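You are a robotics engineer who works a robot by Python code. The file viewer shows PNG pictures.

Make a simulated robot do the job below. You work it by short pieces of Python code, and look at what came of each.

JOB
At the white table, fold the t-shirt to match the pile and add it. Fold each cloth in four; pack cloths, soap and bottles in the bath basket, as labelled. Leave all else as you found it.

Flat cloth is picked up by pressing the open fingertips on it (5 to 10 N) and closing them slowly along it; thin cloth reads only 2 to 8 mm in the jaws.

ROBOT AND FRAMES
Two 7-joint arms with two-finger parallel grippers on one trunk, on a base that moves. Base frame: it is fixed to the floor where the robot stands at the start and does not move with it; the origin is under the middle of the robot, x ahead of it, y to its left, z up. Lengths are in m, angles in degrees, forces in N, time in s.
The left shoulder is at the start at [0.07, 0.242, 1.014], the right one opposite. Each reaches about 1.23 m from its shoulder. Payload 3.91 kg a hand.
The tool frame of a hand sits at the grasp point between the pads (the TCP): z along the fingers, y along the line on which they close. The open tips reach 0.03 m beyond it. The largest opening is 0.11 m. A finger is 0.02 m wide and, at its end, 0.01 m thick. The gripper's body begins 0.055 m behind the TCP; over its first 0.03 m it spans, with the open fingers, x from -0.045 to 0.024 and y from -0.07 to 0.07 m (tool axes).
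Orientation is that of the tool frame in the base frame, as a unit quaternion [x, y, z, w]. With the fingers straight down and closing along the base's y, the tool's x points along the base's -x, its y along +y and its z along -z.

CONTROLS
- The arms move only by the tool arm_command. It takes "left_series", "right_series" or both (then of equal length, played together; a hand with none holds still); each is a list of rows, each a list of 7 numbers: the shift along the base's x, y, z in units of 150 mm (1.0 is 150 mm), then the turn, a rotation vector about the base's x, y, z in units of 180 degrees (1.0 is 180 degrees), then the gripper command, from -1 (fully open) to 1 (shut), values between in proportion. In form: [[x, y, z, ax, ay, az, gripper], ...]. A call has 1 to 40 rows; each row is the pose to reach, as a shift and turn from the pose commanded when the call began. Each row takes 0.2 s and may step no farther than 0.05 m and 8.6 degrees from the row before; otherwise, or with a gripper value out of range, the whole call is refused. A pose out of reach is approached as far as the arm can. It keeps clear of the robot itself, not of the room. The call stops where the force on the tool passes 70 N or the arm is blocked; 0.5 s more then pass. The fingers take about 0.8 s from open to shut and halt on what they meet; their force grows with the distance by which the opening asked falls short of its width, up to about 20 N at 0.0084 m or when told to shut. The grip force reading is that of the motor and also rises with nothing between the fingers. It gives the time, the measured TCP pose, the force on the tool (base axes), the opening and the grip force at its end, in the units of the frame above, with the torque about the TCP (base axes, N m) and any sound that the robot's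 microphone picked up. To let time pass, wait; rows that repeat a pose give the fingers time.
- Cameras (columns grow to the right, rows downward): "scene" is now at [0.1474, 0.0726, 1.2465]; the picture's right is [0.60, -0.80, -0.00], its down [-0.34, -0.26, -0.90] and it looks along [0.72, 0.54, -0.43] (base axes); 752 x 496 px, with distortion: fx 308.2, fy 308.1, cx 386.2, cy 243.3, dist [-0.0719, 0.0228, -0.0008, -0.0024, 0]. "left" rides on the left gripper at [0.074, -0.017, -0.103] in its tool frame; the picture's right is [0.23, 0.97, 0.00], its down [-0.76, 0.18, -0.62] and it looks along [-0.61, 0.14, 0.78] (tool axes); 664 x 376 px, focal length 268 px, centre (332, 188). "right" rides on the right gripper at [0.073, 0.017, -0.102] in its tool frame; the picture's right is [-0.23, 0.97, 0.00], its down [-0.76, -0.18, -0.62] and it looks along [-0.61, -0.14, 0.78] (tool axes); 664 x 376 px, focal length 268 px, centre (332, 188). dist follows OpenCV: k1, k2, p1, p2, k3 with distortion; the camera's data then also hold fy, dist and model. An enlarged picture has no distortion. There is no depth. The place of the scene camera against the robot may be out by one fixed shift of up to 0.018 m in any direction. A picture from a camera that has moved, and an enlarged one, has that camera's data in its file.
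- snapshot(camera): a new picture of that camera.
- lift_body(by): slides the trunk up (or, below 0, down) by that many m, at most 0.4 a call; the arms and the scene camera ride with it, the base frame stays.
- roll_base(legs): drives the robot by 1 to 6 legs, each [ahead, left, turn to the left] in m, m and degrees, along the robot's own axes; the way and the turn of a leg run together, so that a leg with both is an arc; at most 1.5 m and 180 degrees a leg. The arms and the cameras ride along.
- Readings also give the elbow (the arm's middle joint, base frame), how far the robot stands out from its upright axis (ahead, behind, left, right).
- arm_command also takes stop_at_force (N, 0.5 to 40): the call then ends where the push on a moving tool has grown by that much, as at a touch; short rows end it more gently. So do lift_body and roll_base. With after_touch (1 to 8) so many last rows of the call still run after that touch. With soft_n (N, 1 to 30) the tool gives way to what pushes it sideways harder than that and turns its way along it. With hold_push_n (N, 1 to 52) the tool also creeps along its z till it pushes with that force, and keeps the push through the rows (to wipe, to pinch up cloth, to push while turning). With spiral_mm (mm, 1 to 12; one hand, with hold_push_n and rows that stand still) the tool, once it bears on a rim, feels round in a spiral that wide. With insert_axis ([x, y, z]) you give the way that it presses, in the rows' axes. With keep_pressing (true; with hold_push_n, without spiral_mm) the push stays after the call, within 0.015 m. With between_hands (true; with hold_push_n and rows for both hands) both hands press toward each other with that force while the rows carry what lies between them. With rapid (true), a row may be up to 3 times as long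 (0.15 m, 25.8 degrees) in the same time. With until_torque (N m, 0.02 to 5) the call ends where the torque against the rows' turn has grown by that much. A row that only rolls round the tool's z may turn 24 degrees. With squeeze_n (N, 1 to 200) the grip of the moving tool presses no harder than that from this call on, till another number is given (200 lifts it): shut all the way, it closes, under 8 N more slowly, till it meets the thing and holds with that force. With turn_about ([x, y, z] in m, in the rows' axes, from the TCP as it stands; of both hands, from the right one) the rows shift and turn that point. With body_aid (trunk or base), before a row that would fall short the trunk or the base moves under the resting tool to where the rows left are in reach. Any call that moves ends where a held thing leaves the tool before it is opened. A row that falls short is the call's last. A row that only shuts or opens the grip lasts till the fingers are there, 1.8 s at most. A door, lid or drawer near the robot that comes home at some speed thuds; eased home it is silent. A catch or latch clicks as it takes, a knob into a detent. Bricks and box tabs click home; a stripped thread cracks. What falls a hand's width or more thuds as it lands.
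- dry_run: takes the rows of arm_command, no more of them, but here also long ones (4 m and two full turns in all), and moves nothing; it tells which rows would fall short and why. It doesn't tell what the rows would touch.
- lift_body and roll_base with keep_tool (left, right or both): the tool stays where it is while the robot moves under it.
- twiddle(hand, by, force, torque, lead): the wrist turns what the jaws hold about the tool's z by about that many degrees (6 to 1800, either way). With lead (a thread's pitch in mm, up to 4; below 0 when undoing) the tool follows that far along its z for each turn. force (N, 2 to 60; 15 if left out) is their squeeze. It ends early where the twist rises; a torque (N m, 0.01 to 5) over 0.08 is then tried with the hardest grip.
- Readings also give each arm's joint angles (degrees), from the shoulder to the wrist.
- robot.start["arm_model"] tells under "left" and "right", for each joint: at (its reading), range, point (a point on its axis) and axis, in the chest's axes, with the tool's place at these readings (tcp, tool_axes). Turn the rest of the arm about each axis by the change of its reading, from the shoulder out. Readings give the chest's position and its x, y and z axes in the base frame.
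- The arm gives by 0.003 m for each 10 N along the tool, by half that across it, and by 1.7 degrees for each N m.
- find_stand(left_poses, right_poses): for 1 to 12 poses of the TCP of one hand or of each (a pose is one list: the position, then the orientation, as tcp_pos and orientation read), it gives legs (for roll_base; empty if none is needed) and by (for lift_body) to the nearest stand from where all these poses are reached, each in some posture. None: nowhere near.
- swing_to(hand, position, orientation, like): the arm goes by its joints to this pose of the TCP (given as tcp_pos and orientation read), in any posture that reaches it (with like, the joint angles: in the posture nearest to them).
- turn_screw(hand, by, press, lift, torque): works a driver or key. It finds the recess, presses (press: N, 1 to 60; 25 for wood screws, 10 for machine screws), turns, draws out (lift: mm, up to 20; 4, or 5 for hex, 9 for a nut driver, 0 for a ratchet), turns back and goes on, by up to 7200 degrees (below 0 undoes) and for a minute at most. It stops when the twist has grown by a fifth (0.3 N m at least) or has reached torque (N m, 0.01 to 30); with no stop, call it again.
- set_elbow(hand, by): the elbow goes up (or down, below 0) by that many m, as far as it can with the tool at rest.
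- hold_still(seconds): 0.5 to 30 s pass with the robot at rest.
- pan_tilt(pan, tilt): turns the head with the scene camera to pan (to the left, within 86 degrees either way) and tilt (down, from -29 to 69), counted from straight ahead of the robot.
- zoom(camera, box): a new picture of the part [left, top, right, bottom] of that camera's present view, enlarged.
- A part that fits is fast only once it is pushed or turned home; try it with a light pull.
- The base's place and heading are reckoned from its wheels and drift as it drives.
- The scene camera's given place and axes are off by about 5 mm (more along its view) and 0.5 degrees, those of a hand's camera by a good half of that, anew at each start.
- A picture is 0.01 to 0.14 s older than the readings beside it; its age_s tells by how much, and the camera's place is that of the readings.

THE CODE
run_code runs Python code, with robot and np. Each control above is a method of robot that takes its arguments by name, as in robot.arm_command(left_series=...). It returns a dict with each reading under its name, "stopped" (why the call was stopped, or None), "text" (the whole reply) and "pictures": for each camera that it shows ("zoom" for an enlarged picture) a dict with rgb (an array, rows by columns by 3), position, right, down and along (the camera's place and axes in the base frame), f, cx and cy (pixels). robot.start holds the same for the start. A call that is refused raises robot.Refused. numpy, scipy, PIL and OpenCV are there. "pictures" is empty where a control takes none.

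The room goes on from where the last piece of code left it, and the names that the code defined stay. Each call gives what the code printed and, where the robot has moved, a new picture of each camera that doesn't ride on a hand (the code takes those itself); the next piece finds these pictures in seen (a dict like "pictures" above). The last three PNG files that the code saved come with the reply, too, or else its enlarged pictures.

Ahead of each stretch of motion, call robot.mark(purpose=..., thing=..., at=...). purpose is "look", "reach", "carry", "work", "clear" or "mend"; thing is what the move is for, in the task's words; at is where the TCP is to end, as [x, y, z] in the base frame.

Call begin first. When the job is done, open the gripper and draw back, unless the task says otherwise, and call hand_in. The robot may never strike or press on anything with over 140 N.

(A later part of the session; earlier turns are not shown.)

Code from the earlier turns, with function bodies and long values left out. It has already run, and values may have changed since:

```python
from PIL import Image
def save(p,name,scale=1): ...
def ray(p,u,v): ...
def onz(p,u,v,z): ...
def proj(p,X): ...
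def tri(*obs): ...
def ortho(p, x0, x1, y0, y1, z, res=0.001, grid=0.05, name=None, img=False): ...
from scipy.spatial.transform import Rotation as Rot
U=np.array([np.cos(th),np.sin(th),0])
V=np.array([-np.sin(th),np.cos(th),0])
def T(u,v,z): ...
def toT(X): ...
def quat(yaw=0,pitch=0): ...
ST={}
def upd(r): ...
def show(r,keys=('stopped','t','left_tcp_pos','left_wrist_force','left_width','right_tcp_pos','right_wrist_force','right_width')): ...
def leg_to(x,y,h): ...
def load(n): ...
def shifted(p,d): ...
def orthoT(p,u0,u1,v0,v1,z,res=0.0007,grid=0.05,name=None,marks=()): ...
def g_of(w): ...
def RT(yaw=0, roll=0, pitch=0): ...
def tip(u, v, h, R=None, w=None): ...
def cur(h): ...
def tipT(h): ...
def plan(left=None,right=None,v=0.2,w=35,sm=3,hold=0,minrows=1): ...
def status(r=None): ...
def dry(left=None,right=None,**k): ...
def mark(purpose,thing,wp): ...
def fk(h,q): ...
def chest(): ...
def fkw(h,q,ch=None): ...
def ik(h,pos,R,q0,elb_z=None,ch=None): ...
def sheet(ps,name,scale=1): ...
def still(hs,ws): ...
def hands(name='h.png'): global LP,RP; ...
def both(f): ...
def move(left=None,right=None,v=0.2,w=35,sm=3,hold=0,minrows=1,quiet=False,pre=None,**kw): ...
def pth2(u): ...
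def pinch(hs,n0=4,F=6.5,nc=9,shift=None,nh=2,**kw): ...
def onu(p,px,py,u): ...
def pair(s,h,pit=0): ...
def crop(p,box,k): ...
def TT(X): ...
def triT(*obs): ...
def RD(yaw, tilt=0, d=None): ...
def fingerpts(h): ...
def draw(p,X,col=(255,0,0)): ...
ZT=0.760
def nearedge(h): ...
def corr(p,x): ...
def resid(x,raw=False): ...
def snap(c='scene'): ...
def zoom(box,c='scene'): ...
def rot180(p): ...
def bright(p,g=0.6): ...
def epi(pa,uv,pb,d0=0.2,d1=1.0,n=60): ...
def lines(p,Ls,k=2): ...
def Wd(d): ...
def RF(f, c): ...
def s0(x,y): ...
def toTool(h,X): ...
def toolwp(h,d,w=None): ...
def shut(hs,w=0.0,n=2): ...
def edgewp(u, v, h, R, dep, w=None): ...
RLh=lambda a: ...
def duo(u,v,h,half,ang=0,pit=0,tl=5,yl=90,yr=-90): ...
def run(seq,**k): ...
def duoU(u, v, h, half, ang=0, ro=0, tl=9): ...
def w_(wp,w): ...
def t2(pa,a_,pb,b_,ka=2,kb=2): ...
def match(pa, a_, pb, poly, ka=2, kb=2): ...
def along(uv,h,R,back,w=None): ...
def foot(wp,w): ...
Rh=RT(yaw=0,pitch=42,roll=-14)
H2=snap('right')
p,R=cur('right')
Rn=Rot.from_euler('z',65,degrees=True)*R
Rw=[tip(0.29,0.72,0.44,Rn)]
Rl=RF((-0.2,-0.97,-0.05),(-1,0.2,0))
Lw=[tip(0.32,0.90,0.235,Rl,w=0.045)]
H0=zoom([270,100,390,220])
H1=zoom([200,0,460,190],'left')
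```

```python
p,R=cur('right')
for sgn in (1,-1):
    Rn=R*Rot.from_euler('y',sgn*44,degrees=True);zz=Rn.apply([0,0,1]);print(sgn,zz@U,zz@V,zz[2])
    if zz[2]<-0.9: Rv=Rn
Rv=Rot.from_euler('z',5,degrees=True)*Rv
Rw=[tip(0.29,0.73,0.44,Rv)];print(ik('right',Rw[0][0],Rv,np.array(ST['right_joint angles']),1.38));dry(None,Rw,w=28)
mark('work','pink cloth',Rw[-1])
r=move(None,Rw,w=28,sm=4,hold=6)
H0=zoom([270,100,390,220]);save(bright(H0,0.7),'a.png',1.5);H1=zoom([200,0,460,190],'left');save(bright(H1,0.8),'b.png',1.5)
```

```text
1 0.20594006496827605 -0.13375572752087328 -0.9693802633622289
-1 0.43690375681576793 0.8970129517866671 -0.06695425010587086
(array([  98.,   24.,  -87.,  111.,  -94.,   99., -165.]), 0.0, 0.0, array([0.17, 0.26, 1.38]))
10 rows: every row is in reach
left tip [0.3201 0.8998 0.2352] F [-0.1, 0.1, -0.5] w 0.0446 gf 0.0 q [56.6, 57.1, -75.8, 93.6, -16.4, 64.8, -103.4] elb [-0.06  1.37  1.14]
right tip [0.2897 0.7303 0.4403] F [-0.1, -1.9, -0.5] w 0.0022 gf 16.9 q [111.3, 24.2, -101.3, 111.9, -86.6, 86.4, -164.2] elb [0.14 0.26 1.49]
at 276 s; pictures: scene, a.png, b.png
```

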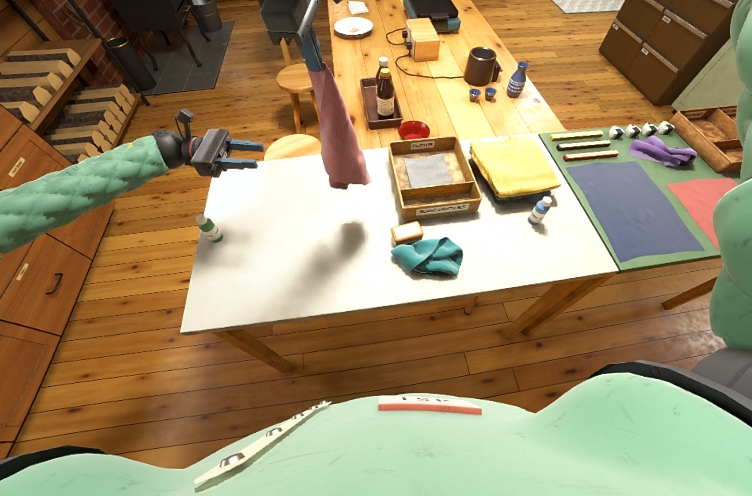

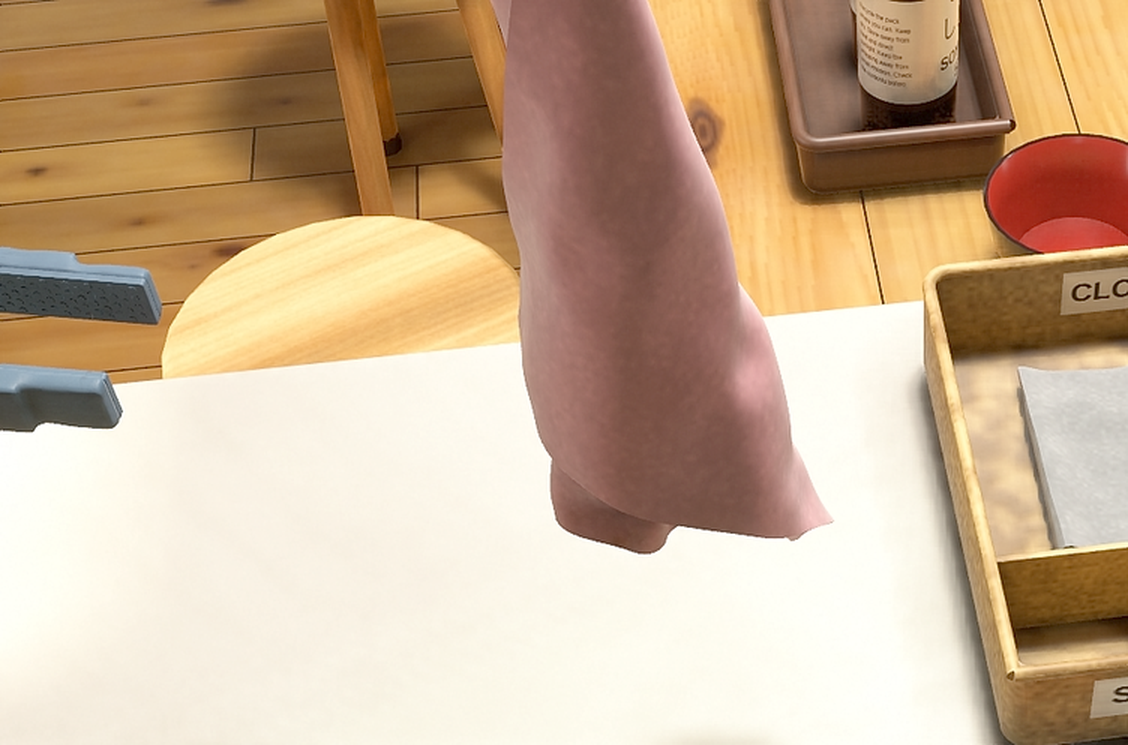

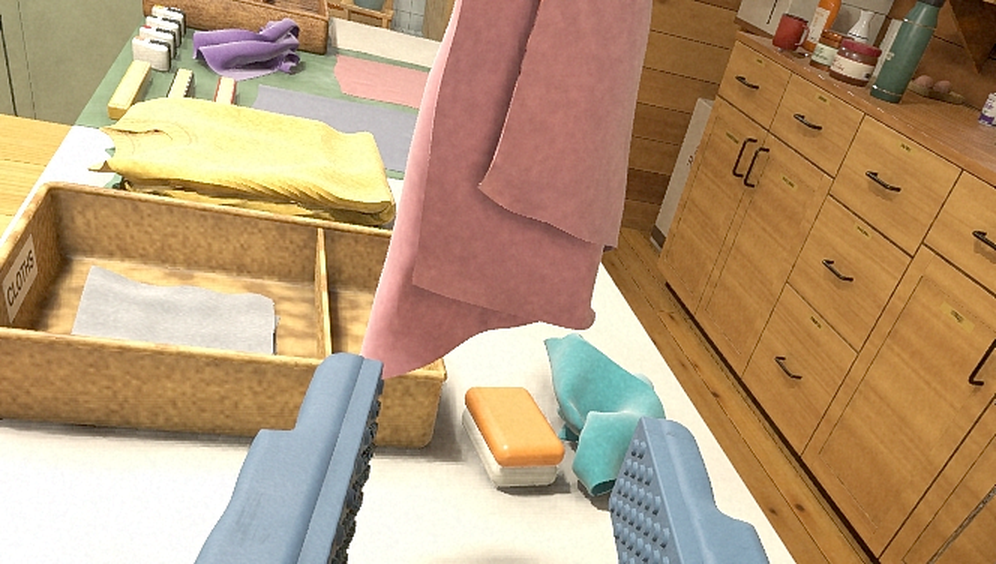

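```python
o,d=ray(H1,478/1.5,187/1.5);Pt=cur('right')[0]+cur('right')[1].apply([-0.01,0,0.01])
for s in np.arange(0.28,0.38,0.02): X=o+s*d;print(TT(X),np.linalg.norm(X-Pt).round(3),proj(H0,X)*1.5)
p,R=cur('right')
for pos,a_ in [((0.16,0.86),22),((0.14,0.88),28),((0.14,0.90),33)]:
    Rn=Rot.from_euler('z',a_,degrees=True)*R
    Rw=[tip(pos[0],pos[1],0.44,Rn)]
    f=np.array([-0.75,-0.66,-0.08]);Rl=RF(f,(-0.66,0.75,0))
    Lw=[tip(pos[0]+0.12,pos[1]+0.11,0.235,Rl)]
    print(ik('right',Rw[0][0],Rn,np.array(ST['right_joint angles']),1.45),ik('left',Lw[0][0],Rl,np.array(ST['left_joint angles']),1.15));dry(Lw,Rw,w=28,v=0.12)
```

```text
[0.3025 0.7602 0.2355] 0.225 [[512.04989715 345.69891545]]
[0.2982 0.7416 0.2297] 0.23 [[565.12522498 360.23706264]]
[0.2939 0.7229 0.224 ] 0.236 [[617.62931996 374.61874038]]
[0.2896 0.7042 0.2183] 0.244 [[669.57135475 388.8464612 ]]
[0.2853 0.6855 0.2126] 0.253 [[720.96030663 402.92268413]]
(array([ 105.,   12.,  -92.,  117.,  -89.,   90., -167.]), 0.0, 0.0, array([0.19, 0.37, 1.45])) (array([  64.,   50.,  -82.,   80.,  -24.,  106., -107.]), 0.0, 0.0, array([0.01, 1.33, 1.15]))
10 rows: every row is in reach
(array([ 105.,   10.,  -91.,  118.,  -90.,   89., -171.]), 0.0, 0.0, array([0.19, 0.39, 1.45])) (array([  62.,   53.,  -80.,   82.,  -25.,  106., -107.]), 0.0, 0.0, array([-0.01,  1.35,  1.15]))
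11 rows: every row is in reach
(array([ 107.,    8.,  -92.,  117.,  -90.,   87., -172.]), 0.007, 2.3, array([0.19, 0.41, 1.46])) (array([  62.,   54.,  -79.,   82.,  -25.,  108., -107.]), 0.0, 0.0, array([-0.01,  1.35,  1.15]))
12 rows: right hand would fall short: row 9, 10, 11, 12 (row 9: joint 7 at its end (1 is at the shoulder); short by 0.011 m and 2.0 degrees; another posture of the arm reaches the last pose; with body_aid the robot looks for a place from which the rows are in reach)
at 277 s; pictures: scene
```

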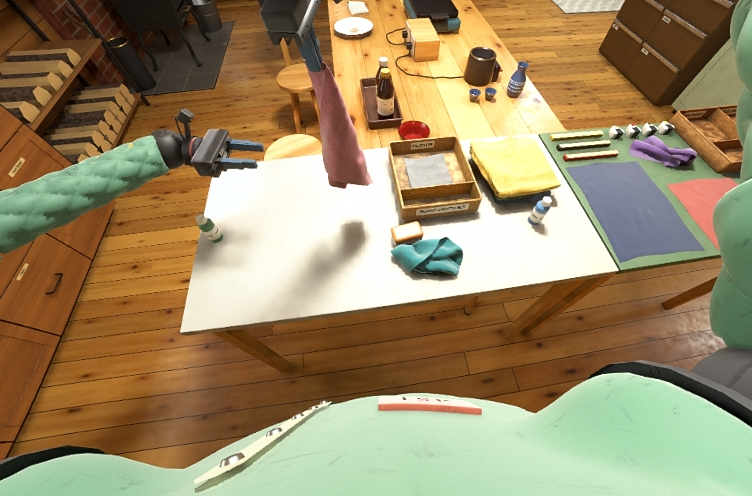

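```python
import inspect
status()
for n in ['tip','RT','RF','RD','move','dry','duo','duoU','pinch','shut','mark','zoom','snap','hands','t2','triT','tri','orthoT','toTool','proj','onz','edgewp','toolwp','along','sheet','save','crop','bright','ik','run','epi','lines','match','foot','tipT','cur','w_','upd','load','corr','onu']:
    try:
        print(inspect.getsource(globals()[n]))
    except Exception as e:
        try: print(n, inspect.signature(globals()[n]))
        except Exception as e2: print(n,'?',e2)
```

```text
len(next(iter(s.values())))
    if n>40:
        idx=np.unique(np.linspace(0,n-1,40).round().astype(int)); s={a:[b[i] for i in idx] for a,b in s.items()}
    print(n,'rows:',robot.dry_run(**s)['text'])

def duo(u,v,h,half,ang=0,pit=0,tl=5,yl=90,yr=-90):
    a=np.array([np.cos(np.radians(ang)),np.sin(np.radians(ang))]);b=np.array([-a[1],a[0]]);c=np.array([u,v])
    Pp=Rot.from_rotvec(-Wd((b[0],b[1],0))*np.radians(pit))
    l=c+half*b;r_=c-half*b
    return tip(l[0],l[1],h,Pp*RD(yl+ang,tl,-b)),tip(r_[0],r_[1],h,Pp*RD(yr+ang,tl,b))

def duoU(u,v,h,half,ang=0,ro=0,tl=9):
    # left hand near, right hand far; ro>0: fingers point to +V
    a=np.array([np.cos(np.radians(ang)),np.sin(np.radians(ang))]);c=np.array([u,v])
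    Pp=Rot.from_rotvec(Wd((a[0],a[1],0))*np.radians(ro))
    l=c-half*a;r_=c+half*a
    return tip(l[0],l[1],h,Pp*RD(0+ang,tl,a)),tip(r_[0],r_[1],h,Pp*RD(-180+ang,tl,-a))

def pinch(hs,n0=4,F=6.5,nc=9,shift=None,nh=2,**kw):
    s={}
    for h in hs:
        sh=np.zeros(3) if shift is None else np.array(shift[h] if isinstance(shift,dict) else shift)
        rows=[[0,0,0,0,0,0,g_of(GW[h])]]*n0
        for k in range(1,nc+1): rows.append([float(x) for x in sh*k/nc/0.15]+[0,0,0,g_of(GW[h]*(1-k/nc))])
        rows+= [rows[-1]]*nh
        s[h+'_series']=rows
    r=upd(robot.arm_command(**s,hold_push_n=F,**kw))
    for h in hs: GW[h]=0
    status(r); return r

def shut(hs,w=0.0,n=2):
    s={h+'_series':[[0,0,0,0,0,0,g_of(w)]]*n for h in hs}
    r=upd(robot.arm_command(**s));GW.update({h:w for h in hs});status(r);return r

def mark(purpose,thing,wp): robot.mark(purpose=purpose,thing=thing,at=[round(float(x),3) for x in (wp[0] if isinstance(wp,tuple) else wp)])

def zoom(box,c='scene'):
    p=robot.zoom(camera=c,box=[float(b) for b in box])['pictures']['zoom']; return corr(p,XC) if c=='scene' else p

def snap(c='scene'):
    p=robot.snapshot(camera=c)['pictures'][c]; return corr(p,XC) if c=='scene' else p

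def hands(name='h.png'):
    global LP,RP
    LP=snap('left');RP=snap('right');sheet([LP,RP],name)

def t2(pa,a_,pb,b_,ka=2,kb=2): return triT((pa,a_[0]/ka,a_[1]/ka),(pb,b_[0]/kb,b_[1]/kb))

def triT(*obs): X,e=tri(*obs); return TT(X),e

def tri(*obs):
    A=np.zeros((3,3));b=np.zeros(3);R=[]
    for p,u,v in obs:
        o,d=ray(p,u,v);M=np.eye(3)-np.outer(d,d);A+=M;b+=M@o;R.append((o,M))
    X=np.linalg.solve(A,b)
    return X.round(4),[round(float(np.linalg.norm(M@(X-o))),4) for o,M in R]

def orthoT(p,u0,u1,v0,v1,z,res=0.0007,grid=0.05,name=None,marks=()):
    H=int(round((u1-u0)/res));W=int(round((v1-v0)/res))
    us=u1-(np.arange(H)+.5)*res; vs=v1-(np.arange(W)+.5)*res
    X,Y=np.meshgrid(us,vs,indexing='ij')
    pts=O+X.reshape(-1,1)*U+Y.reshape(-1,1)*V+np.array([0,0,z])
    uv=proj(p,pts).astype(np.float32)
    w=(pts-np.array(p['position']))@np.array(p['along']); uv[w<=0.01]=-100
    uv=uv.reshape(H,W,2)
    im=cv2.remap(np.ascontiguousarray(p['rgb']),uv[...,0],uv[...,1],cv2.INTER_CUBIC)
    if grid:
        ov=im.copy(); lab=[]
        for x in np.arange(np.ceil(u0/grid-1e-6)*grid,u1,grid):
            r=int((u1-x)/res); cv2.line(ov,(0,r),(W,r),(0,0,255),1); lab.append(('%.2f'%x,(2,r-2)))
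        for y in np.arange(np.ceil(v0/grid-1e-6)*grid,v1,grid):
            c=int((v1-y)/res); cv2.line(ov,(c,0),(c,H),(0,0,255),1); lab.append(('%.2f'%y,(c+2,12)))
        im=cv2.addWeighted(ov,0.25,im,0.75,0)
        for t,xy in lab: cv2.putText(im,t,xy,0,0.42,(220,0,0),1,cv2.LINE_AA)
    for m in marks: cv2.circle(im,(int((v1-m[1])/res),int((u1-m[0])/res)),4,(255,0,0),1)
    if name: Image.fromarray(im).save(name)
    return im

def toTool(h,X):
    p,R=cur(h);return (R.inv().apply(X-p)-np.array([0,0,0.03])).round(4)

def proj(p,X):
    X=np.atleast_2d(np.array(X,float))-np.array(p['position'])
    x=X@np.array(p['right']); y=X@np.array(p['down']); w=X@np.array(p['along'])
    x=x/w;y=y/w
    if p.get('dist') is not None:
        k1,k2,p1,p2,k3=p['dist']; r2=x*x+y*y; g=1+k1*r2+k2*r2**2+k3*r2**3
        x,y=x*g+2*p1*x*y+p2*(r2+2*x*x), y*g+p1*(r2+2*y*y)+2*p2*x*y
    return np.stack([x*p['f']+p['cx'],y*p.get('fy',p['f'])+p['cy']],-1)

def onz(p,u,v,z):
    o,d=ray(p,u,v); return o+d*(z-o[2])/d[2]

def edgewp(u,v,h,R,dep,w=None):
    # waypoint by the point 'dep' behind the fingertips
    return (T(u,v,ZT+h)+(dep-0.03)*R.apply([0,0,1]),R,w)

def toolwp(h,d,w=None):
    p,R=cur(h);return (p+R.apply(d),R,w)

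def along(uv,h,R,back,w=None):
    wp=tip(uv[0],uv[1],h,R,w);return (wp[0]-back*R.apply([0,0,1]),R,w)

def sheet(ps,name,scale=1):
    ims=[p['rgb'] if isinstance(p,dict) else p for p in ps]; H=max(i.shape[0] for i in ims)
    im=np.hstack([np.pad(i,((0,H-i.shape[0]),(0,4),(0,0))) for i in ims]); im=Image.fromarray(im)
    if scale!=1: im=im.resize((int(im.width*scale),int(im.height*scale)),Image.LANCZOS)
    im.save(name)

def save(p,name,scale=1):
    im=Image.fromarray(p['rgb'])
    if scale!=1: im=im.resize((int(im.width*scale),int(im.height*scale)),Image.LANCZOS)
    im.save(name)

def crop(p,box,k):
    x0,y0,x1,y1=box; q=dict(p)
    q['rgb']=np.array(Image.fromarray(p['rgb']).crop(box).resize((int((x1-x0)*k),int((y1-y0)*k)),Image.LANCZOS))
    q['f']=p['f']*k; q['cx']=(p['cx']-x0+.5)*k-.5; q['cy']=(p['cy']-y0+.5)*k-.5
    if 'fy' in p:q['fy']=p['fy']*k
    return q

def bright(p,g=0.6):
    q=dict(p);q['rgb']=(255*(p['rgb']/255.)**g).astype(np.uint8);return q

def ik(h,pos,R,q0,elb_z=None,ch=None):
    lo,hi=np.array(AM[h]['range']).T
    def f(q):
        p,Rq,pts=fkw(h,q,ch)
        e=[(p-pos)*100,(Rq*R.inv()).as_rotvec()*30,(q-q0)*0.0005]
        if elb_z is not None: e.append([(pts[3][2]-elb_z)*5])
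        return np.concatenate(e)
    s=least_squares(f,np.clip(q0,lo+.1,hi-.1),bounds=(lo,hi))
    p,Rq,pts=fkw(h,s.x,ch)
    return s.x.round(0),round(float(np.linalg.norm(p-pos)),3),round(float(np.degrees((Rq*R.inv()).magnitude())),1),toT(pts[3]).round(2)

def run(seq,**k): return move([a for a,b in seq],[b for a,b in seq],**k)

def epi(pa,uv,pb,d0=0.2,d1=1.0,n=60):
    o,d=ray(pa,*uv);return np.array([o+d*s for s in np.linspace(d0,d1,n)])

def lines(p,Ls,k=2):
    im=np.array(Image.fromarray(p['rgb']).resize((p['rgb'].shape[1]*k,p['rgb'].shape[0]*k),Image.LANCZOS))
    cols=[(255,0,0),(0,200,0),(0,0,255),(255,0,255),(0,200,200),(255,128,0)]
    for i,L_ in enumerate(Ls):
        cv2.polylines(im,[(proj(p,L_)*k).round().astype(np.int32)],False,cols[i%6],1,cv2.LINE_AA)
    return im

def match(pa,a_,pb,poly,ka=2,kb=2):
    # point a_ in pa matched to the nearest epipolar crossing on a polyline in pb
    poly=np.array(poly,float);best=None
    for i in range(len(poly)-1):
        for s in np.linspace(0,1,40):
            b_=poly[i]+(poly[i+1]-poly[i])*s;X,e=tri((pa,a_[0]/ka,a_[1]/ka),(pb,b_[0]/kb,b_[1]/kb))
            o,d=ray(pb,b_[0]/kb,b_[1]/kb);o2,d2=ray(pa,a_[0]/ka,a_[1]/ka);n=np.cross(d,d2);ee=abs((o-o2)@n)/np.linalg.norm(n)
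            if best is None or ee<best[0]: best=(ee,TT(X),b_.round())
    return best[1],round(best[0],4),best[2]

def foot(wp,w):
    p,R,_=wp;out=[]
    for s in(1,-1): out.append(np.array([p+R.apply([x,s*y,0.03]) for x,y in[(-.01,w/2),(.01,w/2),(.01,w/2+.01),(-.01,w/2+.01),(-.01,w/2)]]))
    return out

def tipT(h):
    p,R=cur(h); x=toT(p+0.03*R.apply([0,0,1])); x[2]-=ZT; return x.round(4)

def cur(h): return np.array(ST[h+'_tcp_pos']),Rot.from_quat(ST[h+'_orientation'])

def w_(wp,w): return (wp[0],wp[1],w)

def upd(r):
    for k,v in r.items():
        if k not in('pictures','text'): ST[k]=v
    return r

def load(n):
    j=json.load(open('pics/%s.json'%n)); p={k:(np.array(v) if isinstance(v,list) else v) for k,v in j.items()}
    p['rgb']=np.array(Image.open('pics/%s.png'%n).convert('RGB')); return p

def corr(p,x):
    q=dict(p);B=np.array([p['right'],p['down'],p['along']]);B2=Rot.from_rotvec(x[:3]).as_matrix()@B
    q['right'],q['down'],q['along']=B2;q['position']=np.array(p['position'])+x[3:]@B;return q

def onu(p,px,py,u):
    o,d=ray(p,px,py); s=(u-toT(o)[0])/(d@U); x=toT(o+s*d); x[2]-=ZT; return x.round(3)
at 277 s; pictures: none, as the robot has not moved
```

```python
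status()
S=snap('scene'); save(S,'s.png',2); hands()
```

```text
left tip [0.3201 0.8998 0.2352] F [-0.1, 0.1, -0.5] w 0.0446 gf 0.0 q [56.6, 57.1, -75.8, 93.6, -16.4, 64.8, -103.4] elb [-0.06  1.37  1.14]
right tip [0.2897 0.7303 0.4403] F [-0.1, -1.9, -0.5] w 0.0022 gf 16.9 q [111.3, 24.2, -101.3, 111.9, -86.6, 86.4, -164.2] elb [0.14 0.26 1.49]
at 277 s; pictures: s.png, h.png
```

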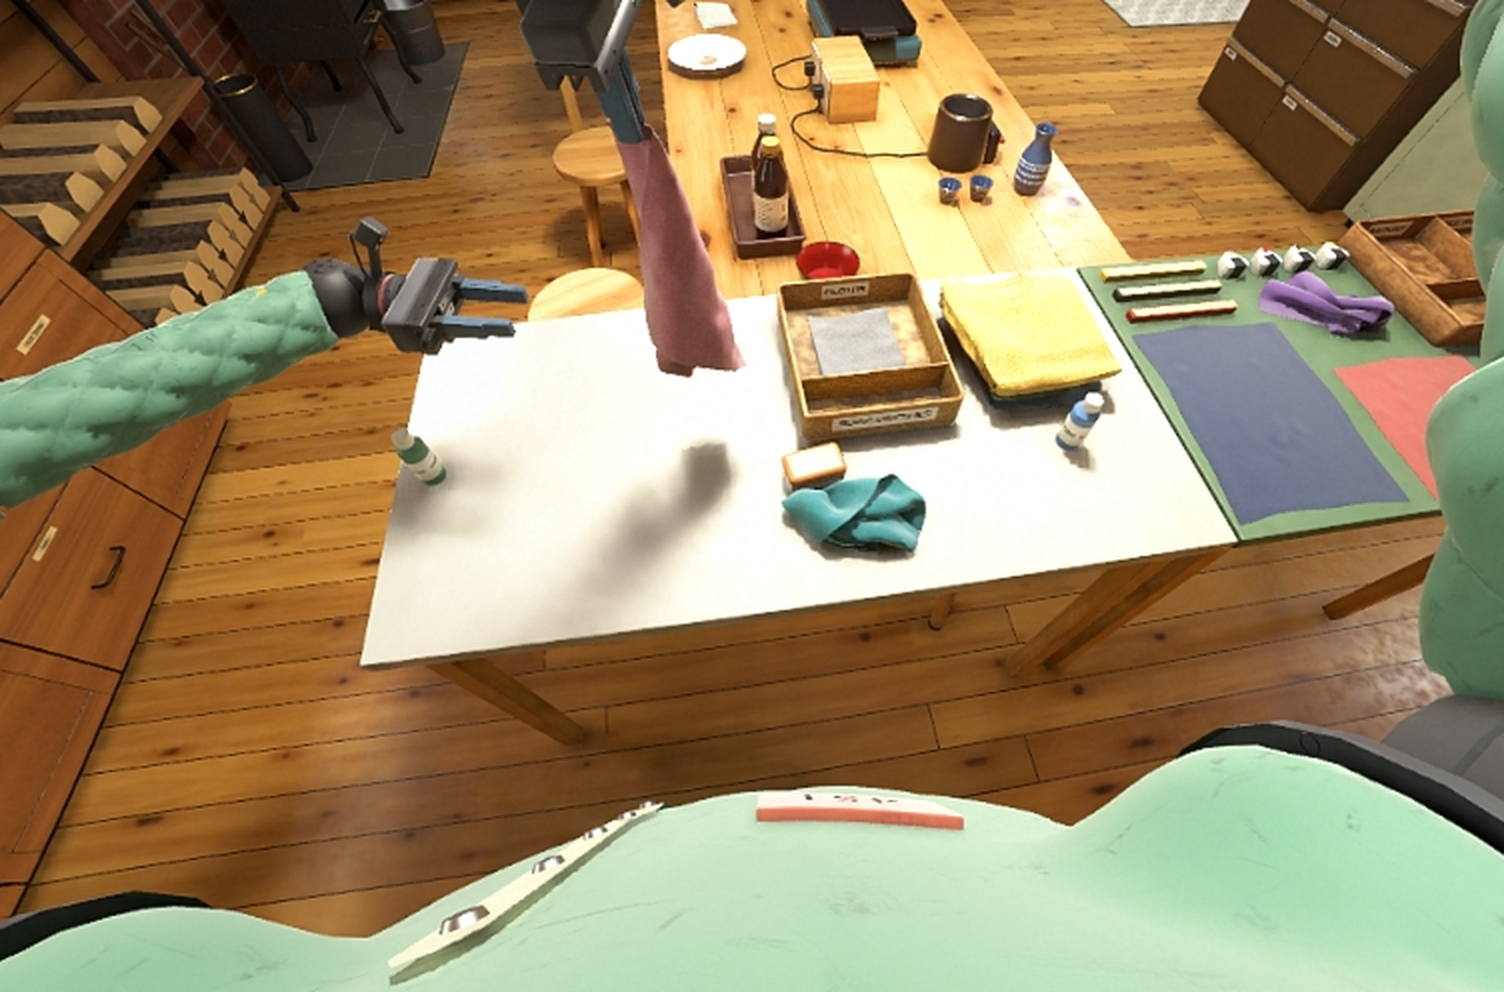

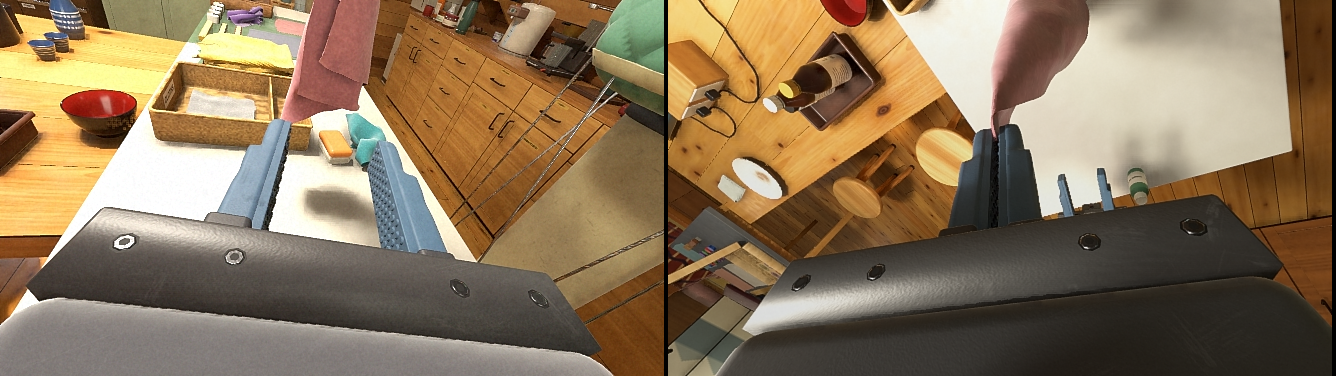

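```python
Z=zoom([285,50,405,200]); ZL=zoom([250,0,410,130],'left'); ZR=zoom([280,0,460,150],'right')
sheet([bright(Z,0.8),bright(ZL,0.8)],'a.png'); save(bright(ZR,0.8),'b.png')
print(Z['rgb'].shape,ZL['rgb'].shape)
```

```text
(497, 752, 3) (376, 664, 3)
at 277 s; pictures: a.png, b.png
```

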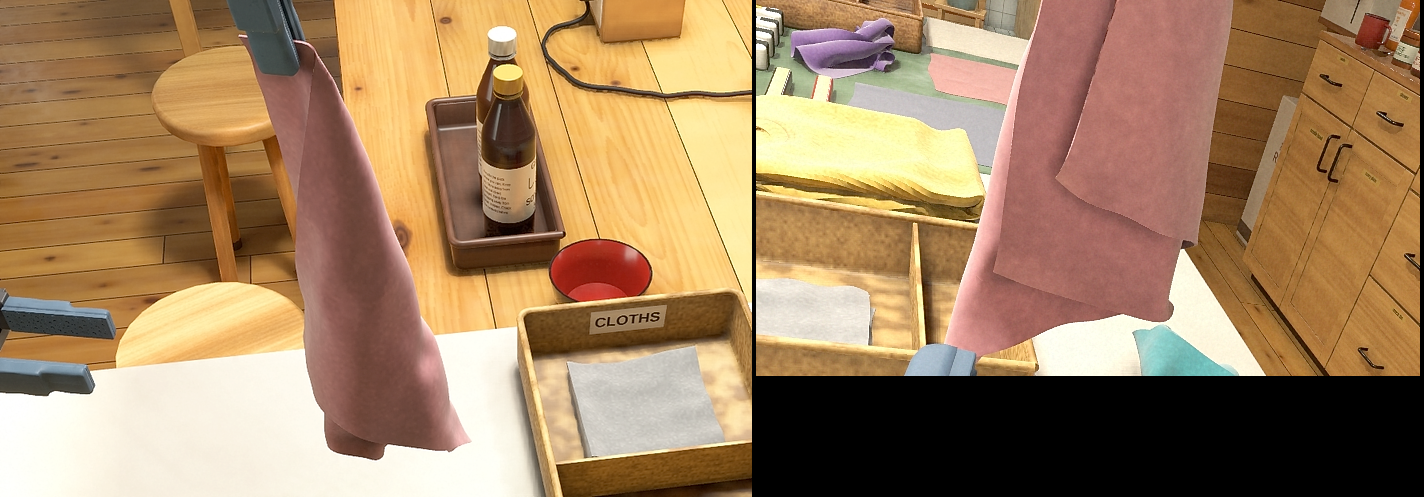

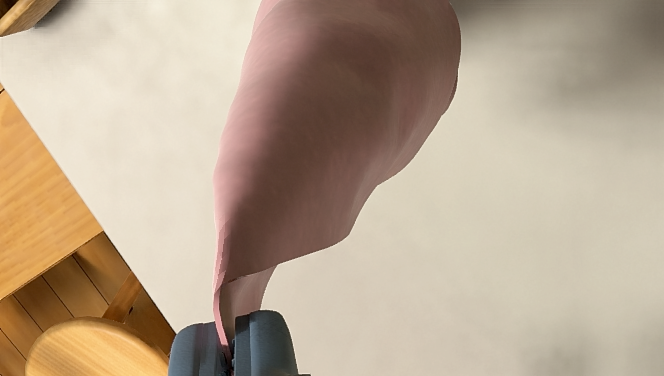

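```python
pR,RR=cur('right')
wr=tip(0.16,0.86,0.44,Rot.from_euler('z',22,degrees=True)*RR)
RLa=RF((-0.75,-0.66,-0.08),(-0.66,0.75,0))
print('cam side',(RLa.apply([1,0,0])).round(2))
wl=tip(0.265,0.955,0.235,RLa,0.04)
dry(left=[wl],right=[wr],v=0.1,w=25)
```

```text
cam side [-0.05 -0.06  1.  ]
12 rows: every row is in reach
at 277 s; pictures: scene
```

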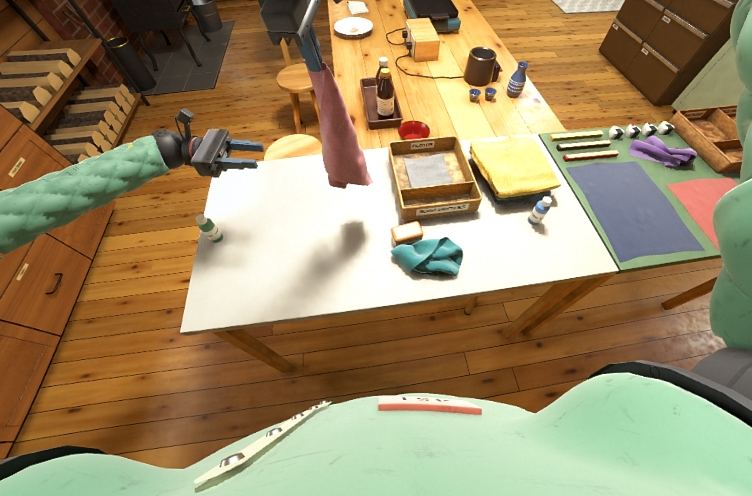

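```python
mark('reach','second corner of the pink cloth',wl)
r=move(left=[wl],right=[wr],v=0.1,w=25,sm=4)
import time; time.sleep(1.5)
S=snap('scene'); hands(); 
c=proj(S,T(0.16,0.86,ZT+0.27))[0]; print(c)
Z=zoom([c[0]-110,c[1]-85,c[0]+110,c[1]+65]); save(bright(Z,0.8),'a.png',1.6)
```

```text
left tip [0.265  0.9557 0.2351] F [0.1, 0.1, -0.1] w 0.0418 gf 0.1 q [62.4, 51.3, -80.1, 84.5, -24.2, 103.1, -105.0] elb [-0.    1.34  1.15]
right tip [0.1598 0.8596 0.4397] F [-0.3, -2.5, -1.1] w 0.0022 gf 17.2 q [111.7, 12.3, -96.6, 118.2, -85.9, 83.5, -166.8] elb [0.17 0.37 1.51]
[267.81168179 197.38435256]
at 283 s; pictures: scene, h.png, a.png
```

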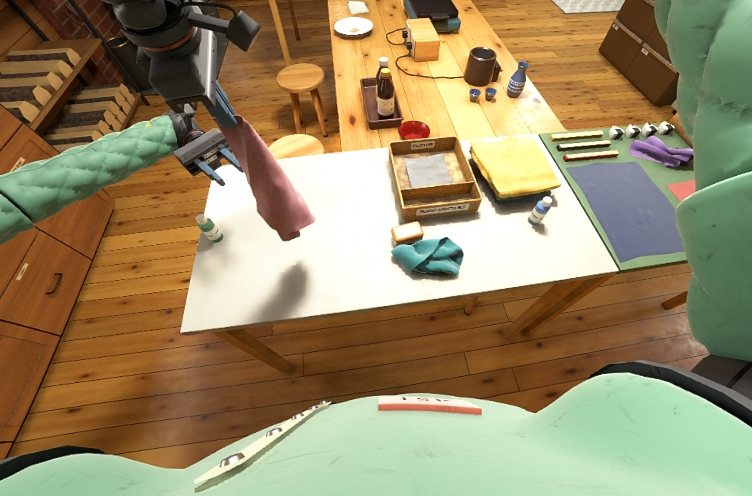

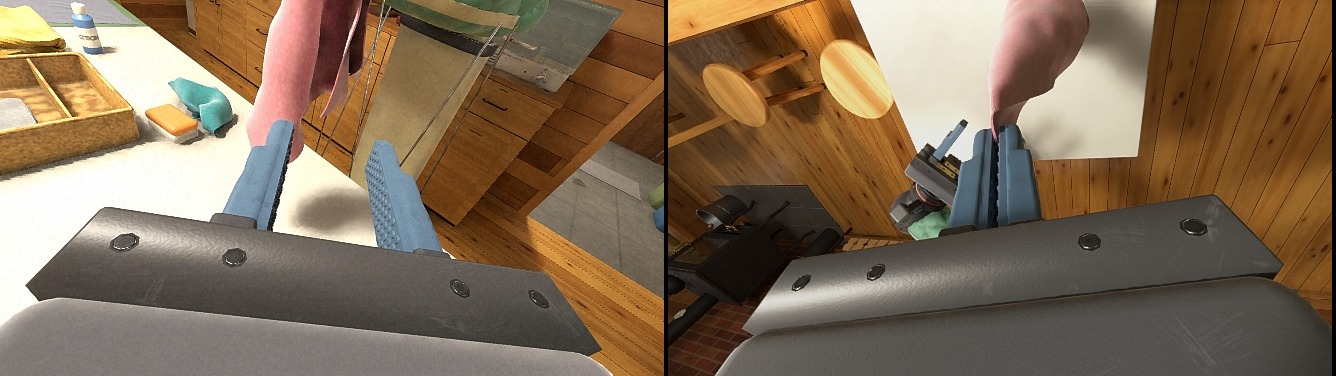

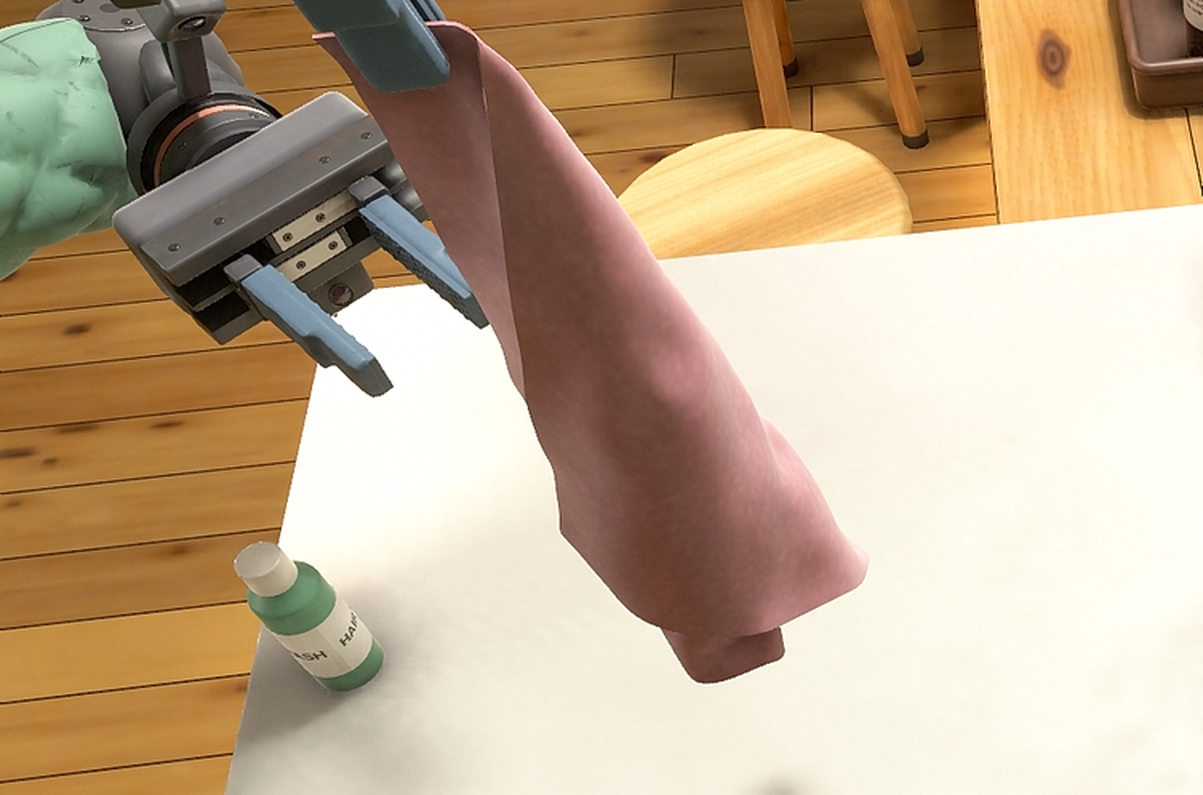

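```python
ZL=zoom([240,0,420,170],'left'); save(bright(ZL,0.7),'b.png',2)
Z=zoom([215,140,335,250]); save(bright(Z,0.7),'a.png',2)
```

```text
at 284 s; pictures: b.png, a.png
```

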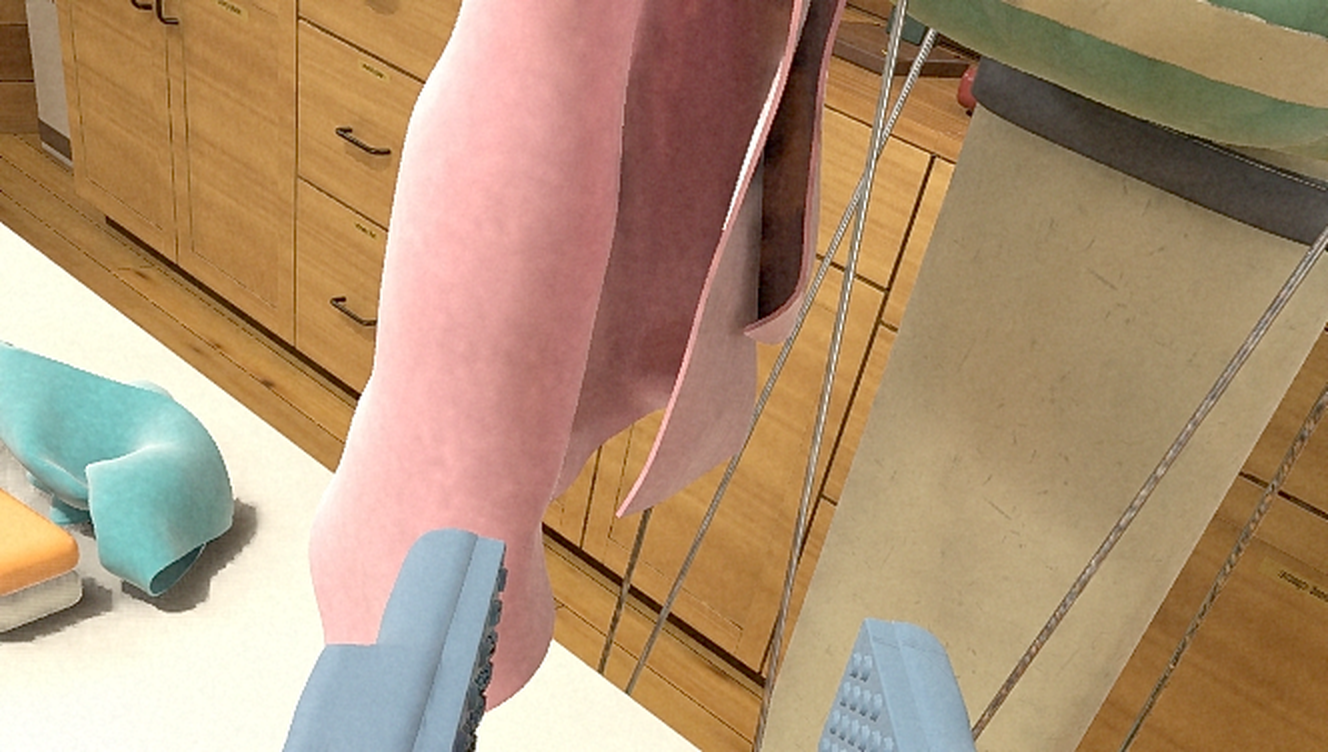

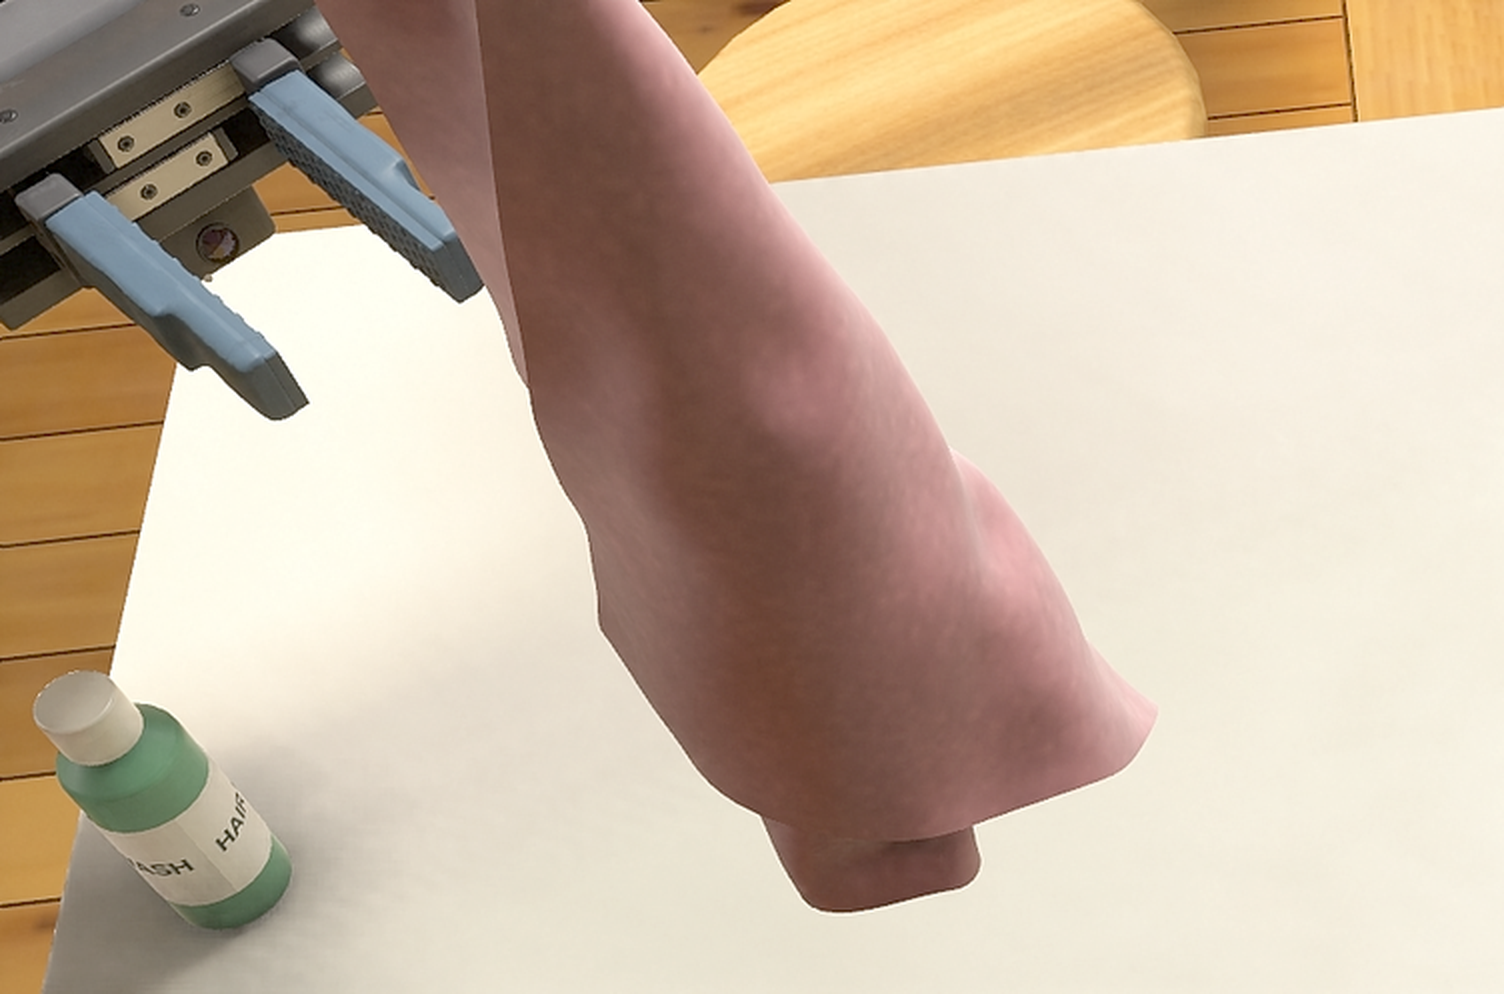

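```python
for nm,a in [('Btip',(745,332)),('Bbend',(800,295)),('Blow',(778,343)),('B40',(815,180)),('Dtip',(620,515)),('Dedge',(705,290)),('Dedge2',(740,200))]:
    print(nm,[t2(ZL,a,Z,b) for b in [(600,625),(585,520)]])
Ls=[epi(ZL,(a[0]/2,a[1]/2),Z,0.15,0.4) for a in [(745,332),(800,295),(778,343),(815,180),(620,515),(825,60)]]
Image.fromarray(lines(bright(Z,0.7),Ls)).save('a.png')
print(TT(np.array(ZL['position'])),TT(np.array(Z['position'])))
```

```text
Btip [(array([0.1675, 0.8906, 0.2347]), [0.0038, 0.0038]), (array([0.1886, 0.898 , 0.2427]), [0.0022, 0.0022])]
Bbend [(array([0.1584, 0.8904, 0.2425]), [0.0001, 0.0001]), (array([0.1801, 0.8977, 0.2497]), [0.0056, 0.0056])]
Blow [(array([0.1653, 0.8934, 0.2347]), [0.0003, 0.0003]), (array([0.1868, 0.9006, 0.2427]), [0.0053, 0.0053])]
B40 [(array([0.1455, 0.881 , 0.2594]), [0.0026, 0.0026]), (array([0.1675, 0.8887, 0.2649]), [0.003, 0.003])]
Dtip [(array([0.1978, 0.9002, 0.2037]), [0.0091, 0.0091]), (array([0.2171, 0.907 , 0.2149]), [0.0023, 0.0023])]
Dedge [(array([0.1678, 0.8851, 0.2386]), [0.009, 0.009]), (array([0.1886, 0.8928, 0.2461]), [0.0026, 0.0026])]
Dedge2 [(array([0.1555, 0.879 , 0.2528]), [0.0089, 0.0089]), (array([0.1768, 0.887 , 0.2589]), [0.0027, 0.0027])]
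[0.3717 1.0263 0.3179] [-0.2524  0.6826  0.7217]
at 284 s; pictures: a.png
```

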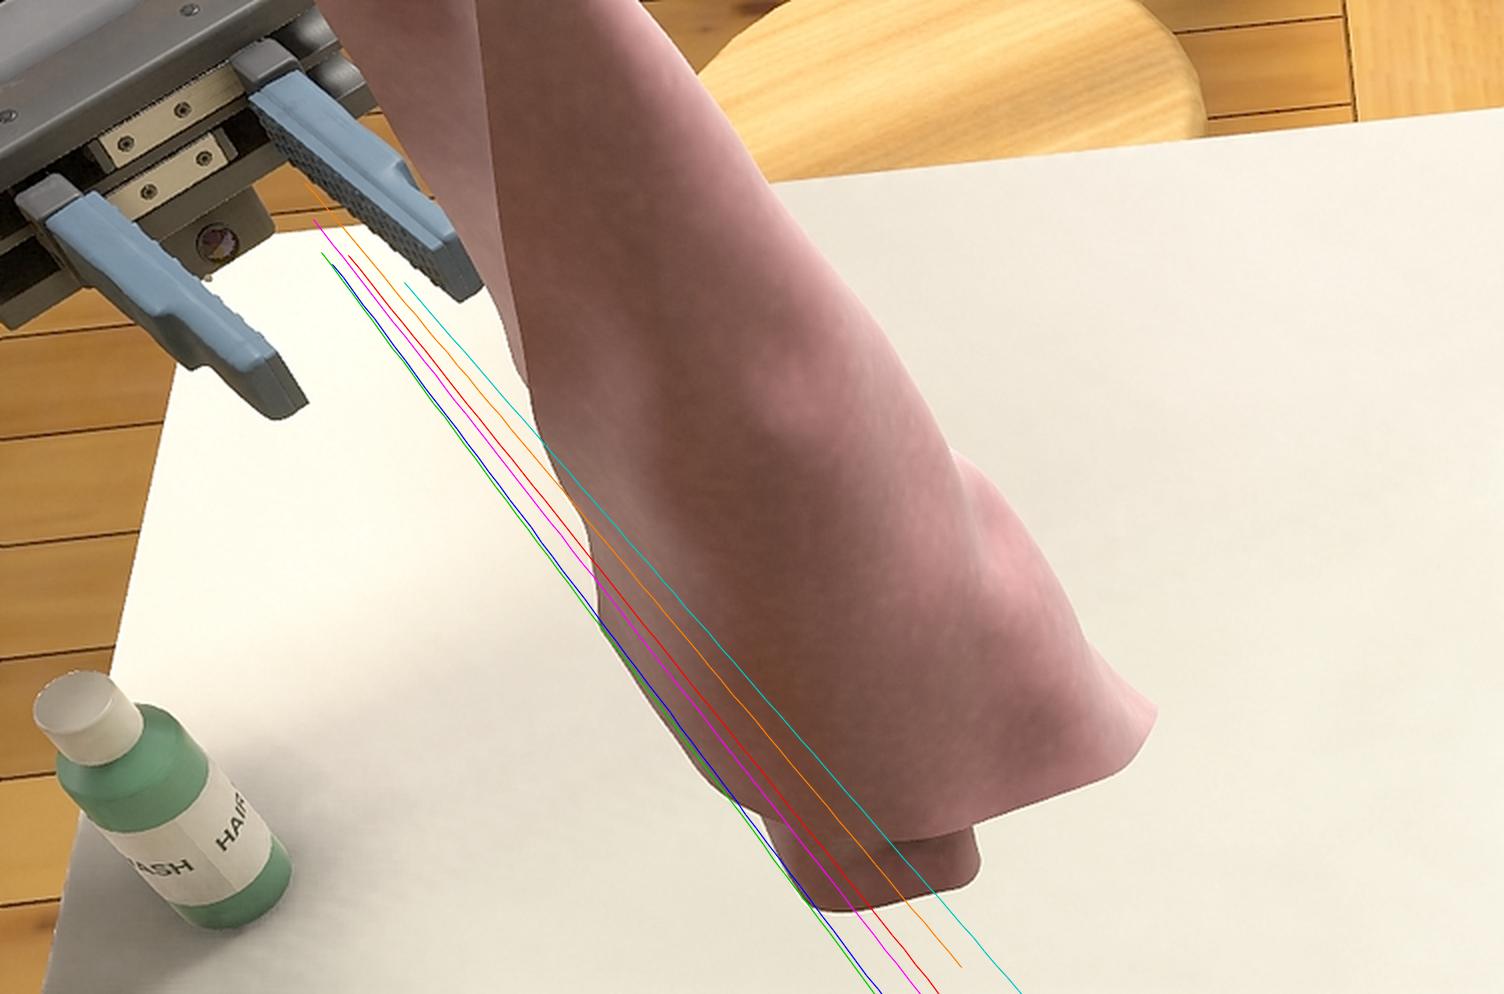

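```python
Zq=zoom([250,0,410,130],'left')
pL,RL=cur('left')
p0,R0,_=fkw('left',np.array([56.6, 57.1, -75.8, 93.6, -16.4, 64.8, -103.4]),None)
p1,R1,_=fkw('left',np.array(ST['left_joint angles']),None)
print(TT(p0+0.03*R0.apply([0,0,1])),np.degrees((R1*RL.inv()).as_rotvec()), R0.apply([0,0,1])@np.array([U,V,[0,0,1]]).T, R0.apply([0,1,0])@np.array([U,V,[0,0,1]]).T)
R0=RL*R1.inv()*R0
p0=T(0.3201,0.8998,ZT+0.2352)-0.03*R0.apply([0,0,1])
def retarget(p,pa,Ra,pb,Rb):
    q=dict(p);D=Rb*Ra.inv()
    q['position']=pb+D.apply(np.array(p['position'])-pa)
    for k in('right','down','along'): q[k]=D.apply(np.array(p[k]))
    return q
Zo=retarget(Zq,pL,RL,p0,R0)
pr,Rr=cur('right')
Zo=retarget(Zo,pR,RR,pr,Rr)
print('B',t2(ZL,(745,332),Zo,(301,178),2,1))
print('D',t2(ZL,(620,515),Zo,(238,273),2,1))
# edges in the old view
Bedge=[(301,178),(314,160),(323,128),(335,85),(350,35),(360,0)]
Bbot=[(301,178),(325,196),(370,219),(420,238),(430,247),(441,243)]
Dedge=[(238,273),(241,215),(248,160),(258,100),(272,45),(285,0)]
Dbot=[(238,273),(290,291),(345,305),(380,320),(412,318)]
for a in [(775,315),(800,295),(810,230),(815,180),(820,90),(835,20)]: print('Bedge',a,match(ZL,a,Zo,Bedge,2,1))
for a in [(640,470),(670,400),(700,310),(735,220),(770,120),(800,30)]: print('Dedge',a,match(ZL,a,Zo,Dedge,2,1))
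for a in [(760,341),(778,343)]: print('Bbot',a,match(ZL,a,Zo,Bbot,2,1))
for a in [(680,485),(730,458)]: print('Dbot',a,match(ZL,a,Zo,Dbot,2,1))
```

```text
[0.3156 0.8976 0.2414] [ 0.27170131 -0.29958758  0.10690536] [-0.19946478 -0.97814487 -0.05870618] [-0.97969937  0.20029198 -0.008501  ]
B (array([0.1653, 0.8847, 0.2329]), [0.0004, 0.0004])
D (array([0.1833, 0.8775, 0.1911]), [0.0006, 0.0006])
Bedge (775, 315) (array([0.1625, 0.8887, 0.2382]), np.float64(0.0), array([310., 166.]))
Bedge (800, 295) (array([0.1609, 0.892 , 0.2434]), np.float64(0.0001), array([316., 153.]))
Bedge (810, 230) (array([0.1603, 0.8896, 0.2548]), np.float64(0.0001), array([327., 114.]))
Bedge (815, 180) (array([0.1598, 0.8873, 0.263 ]), np.float64(0.0001), array([335.,  84.]))
Bedge (820, 90) (array([0.1591, 0.8824, 0.2767]), np.float64(0.0001), array([351.,  31.]))
Bedge (835, 20) (array([0.1584, 0.8812, 0.2861]), np.float64(0.0028), array([360.,   0.]))
Dedge (640, 470) (array([0.184 , 0.8805, 0.2045]), np.float64(0.0002), array([240., 239.]))
Dedge (670, 400) (array([0.1841, 0.8841, 0.2216]), np.float64(0.0), array([244., 194.]))
Dedge (700, 310) (array([0.1837, 0.8859, 0.2402]), np.float64(0.0002), array([252., 138.]))
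Dedge (735, 220) (array([0.1824, 0.8877, 0.2572]), np.float64(0.0), array([262.,  83.]))
Dedge (770, 120) (array([0.1802, 0.8883, 0.2737]), np.float64(0.0), array([278.,  24.]))
Dedge (800, 30) (array([0.1787, 0.8891, 0.2837]), np.float64(0.007), array([285.,   0.]))
Bbot (760, 341) (array([0.162 , 0.8865, 0.2319]), np.float64(0.0), array([309., 184.]))
Bbot (778, 343) (array([0.1331, 0.8722, 0.2217]), np.float64(0.0), array([389., 226.]))
Dbot (680, 485) (array([0.1484, 0.866 , 0.1854]), np.float64(0.0), array([329., 301.]))
Dbot (730, 458) (array([0.1204, 0.8596, 0.1838]), np.float64(0.0), array([398., 319.]))
at 284 s; pictures: 371_zoom.png
```

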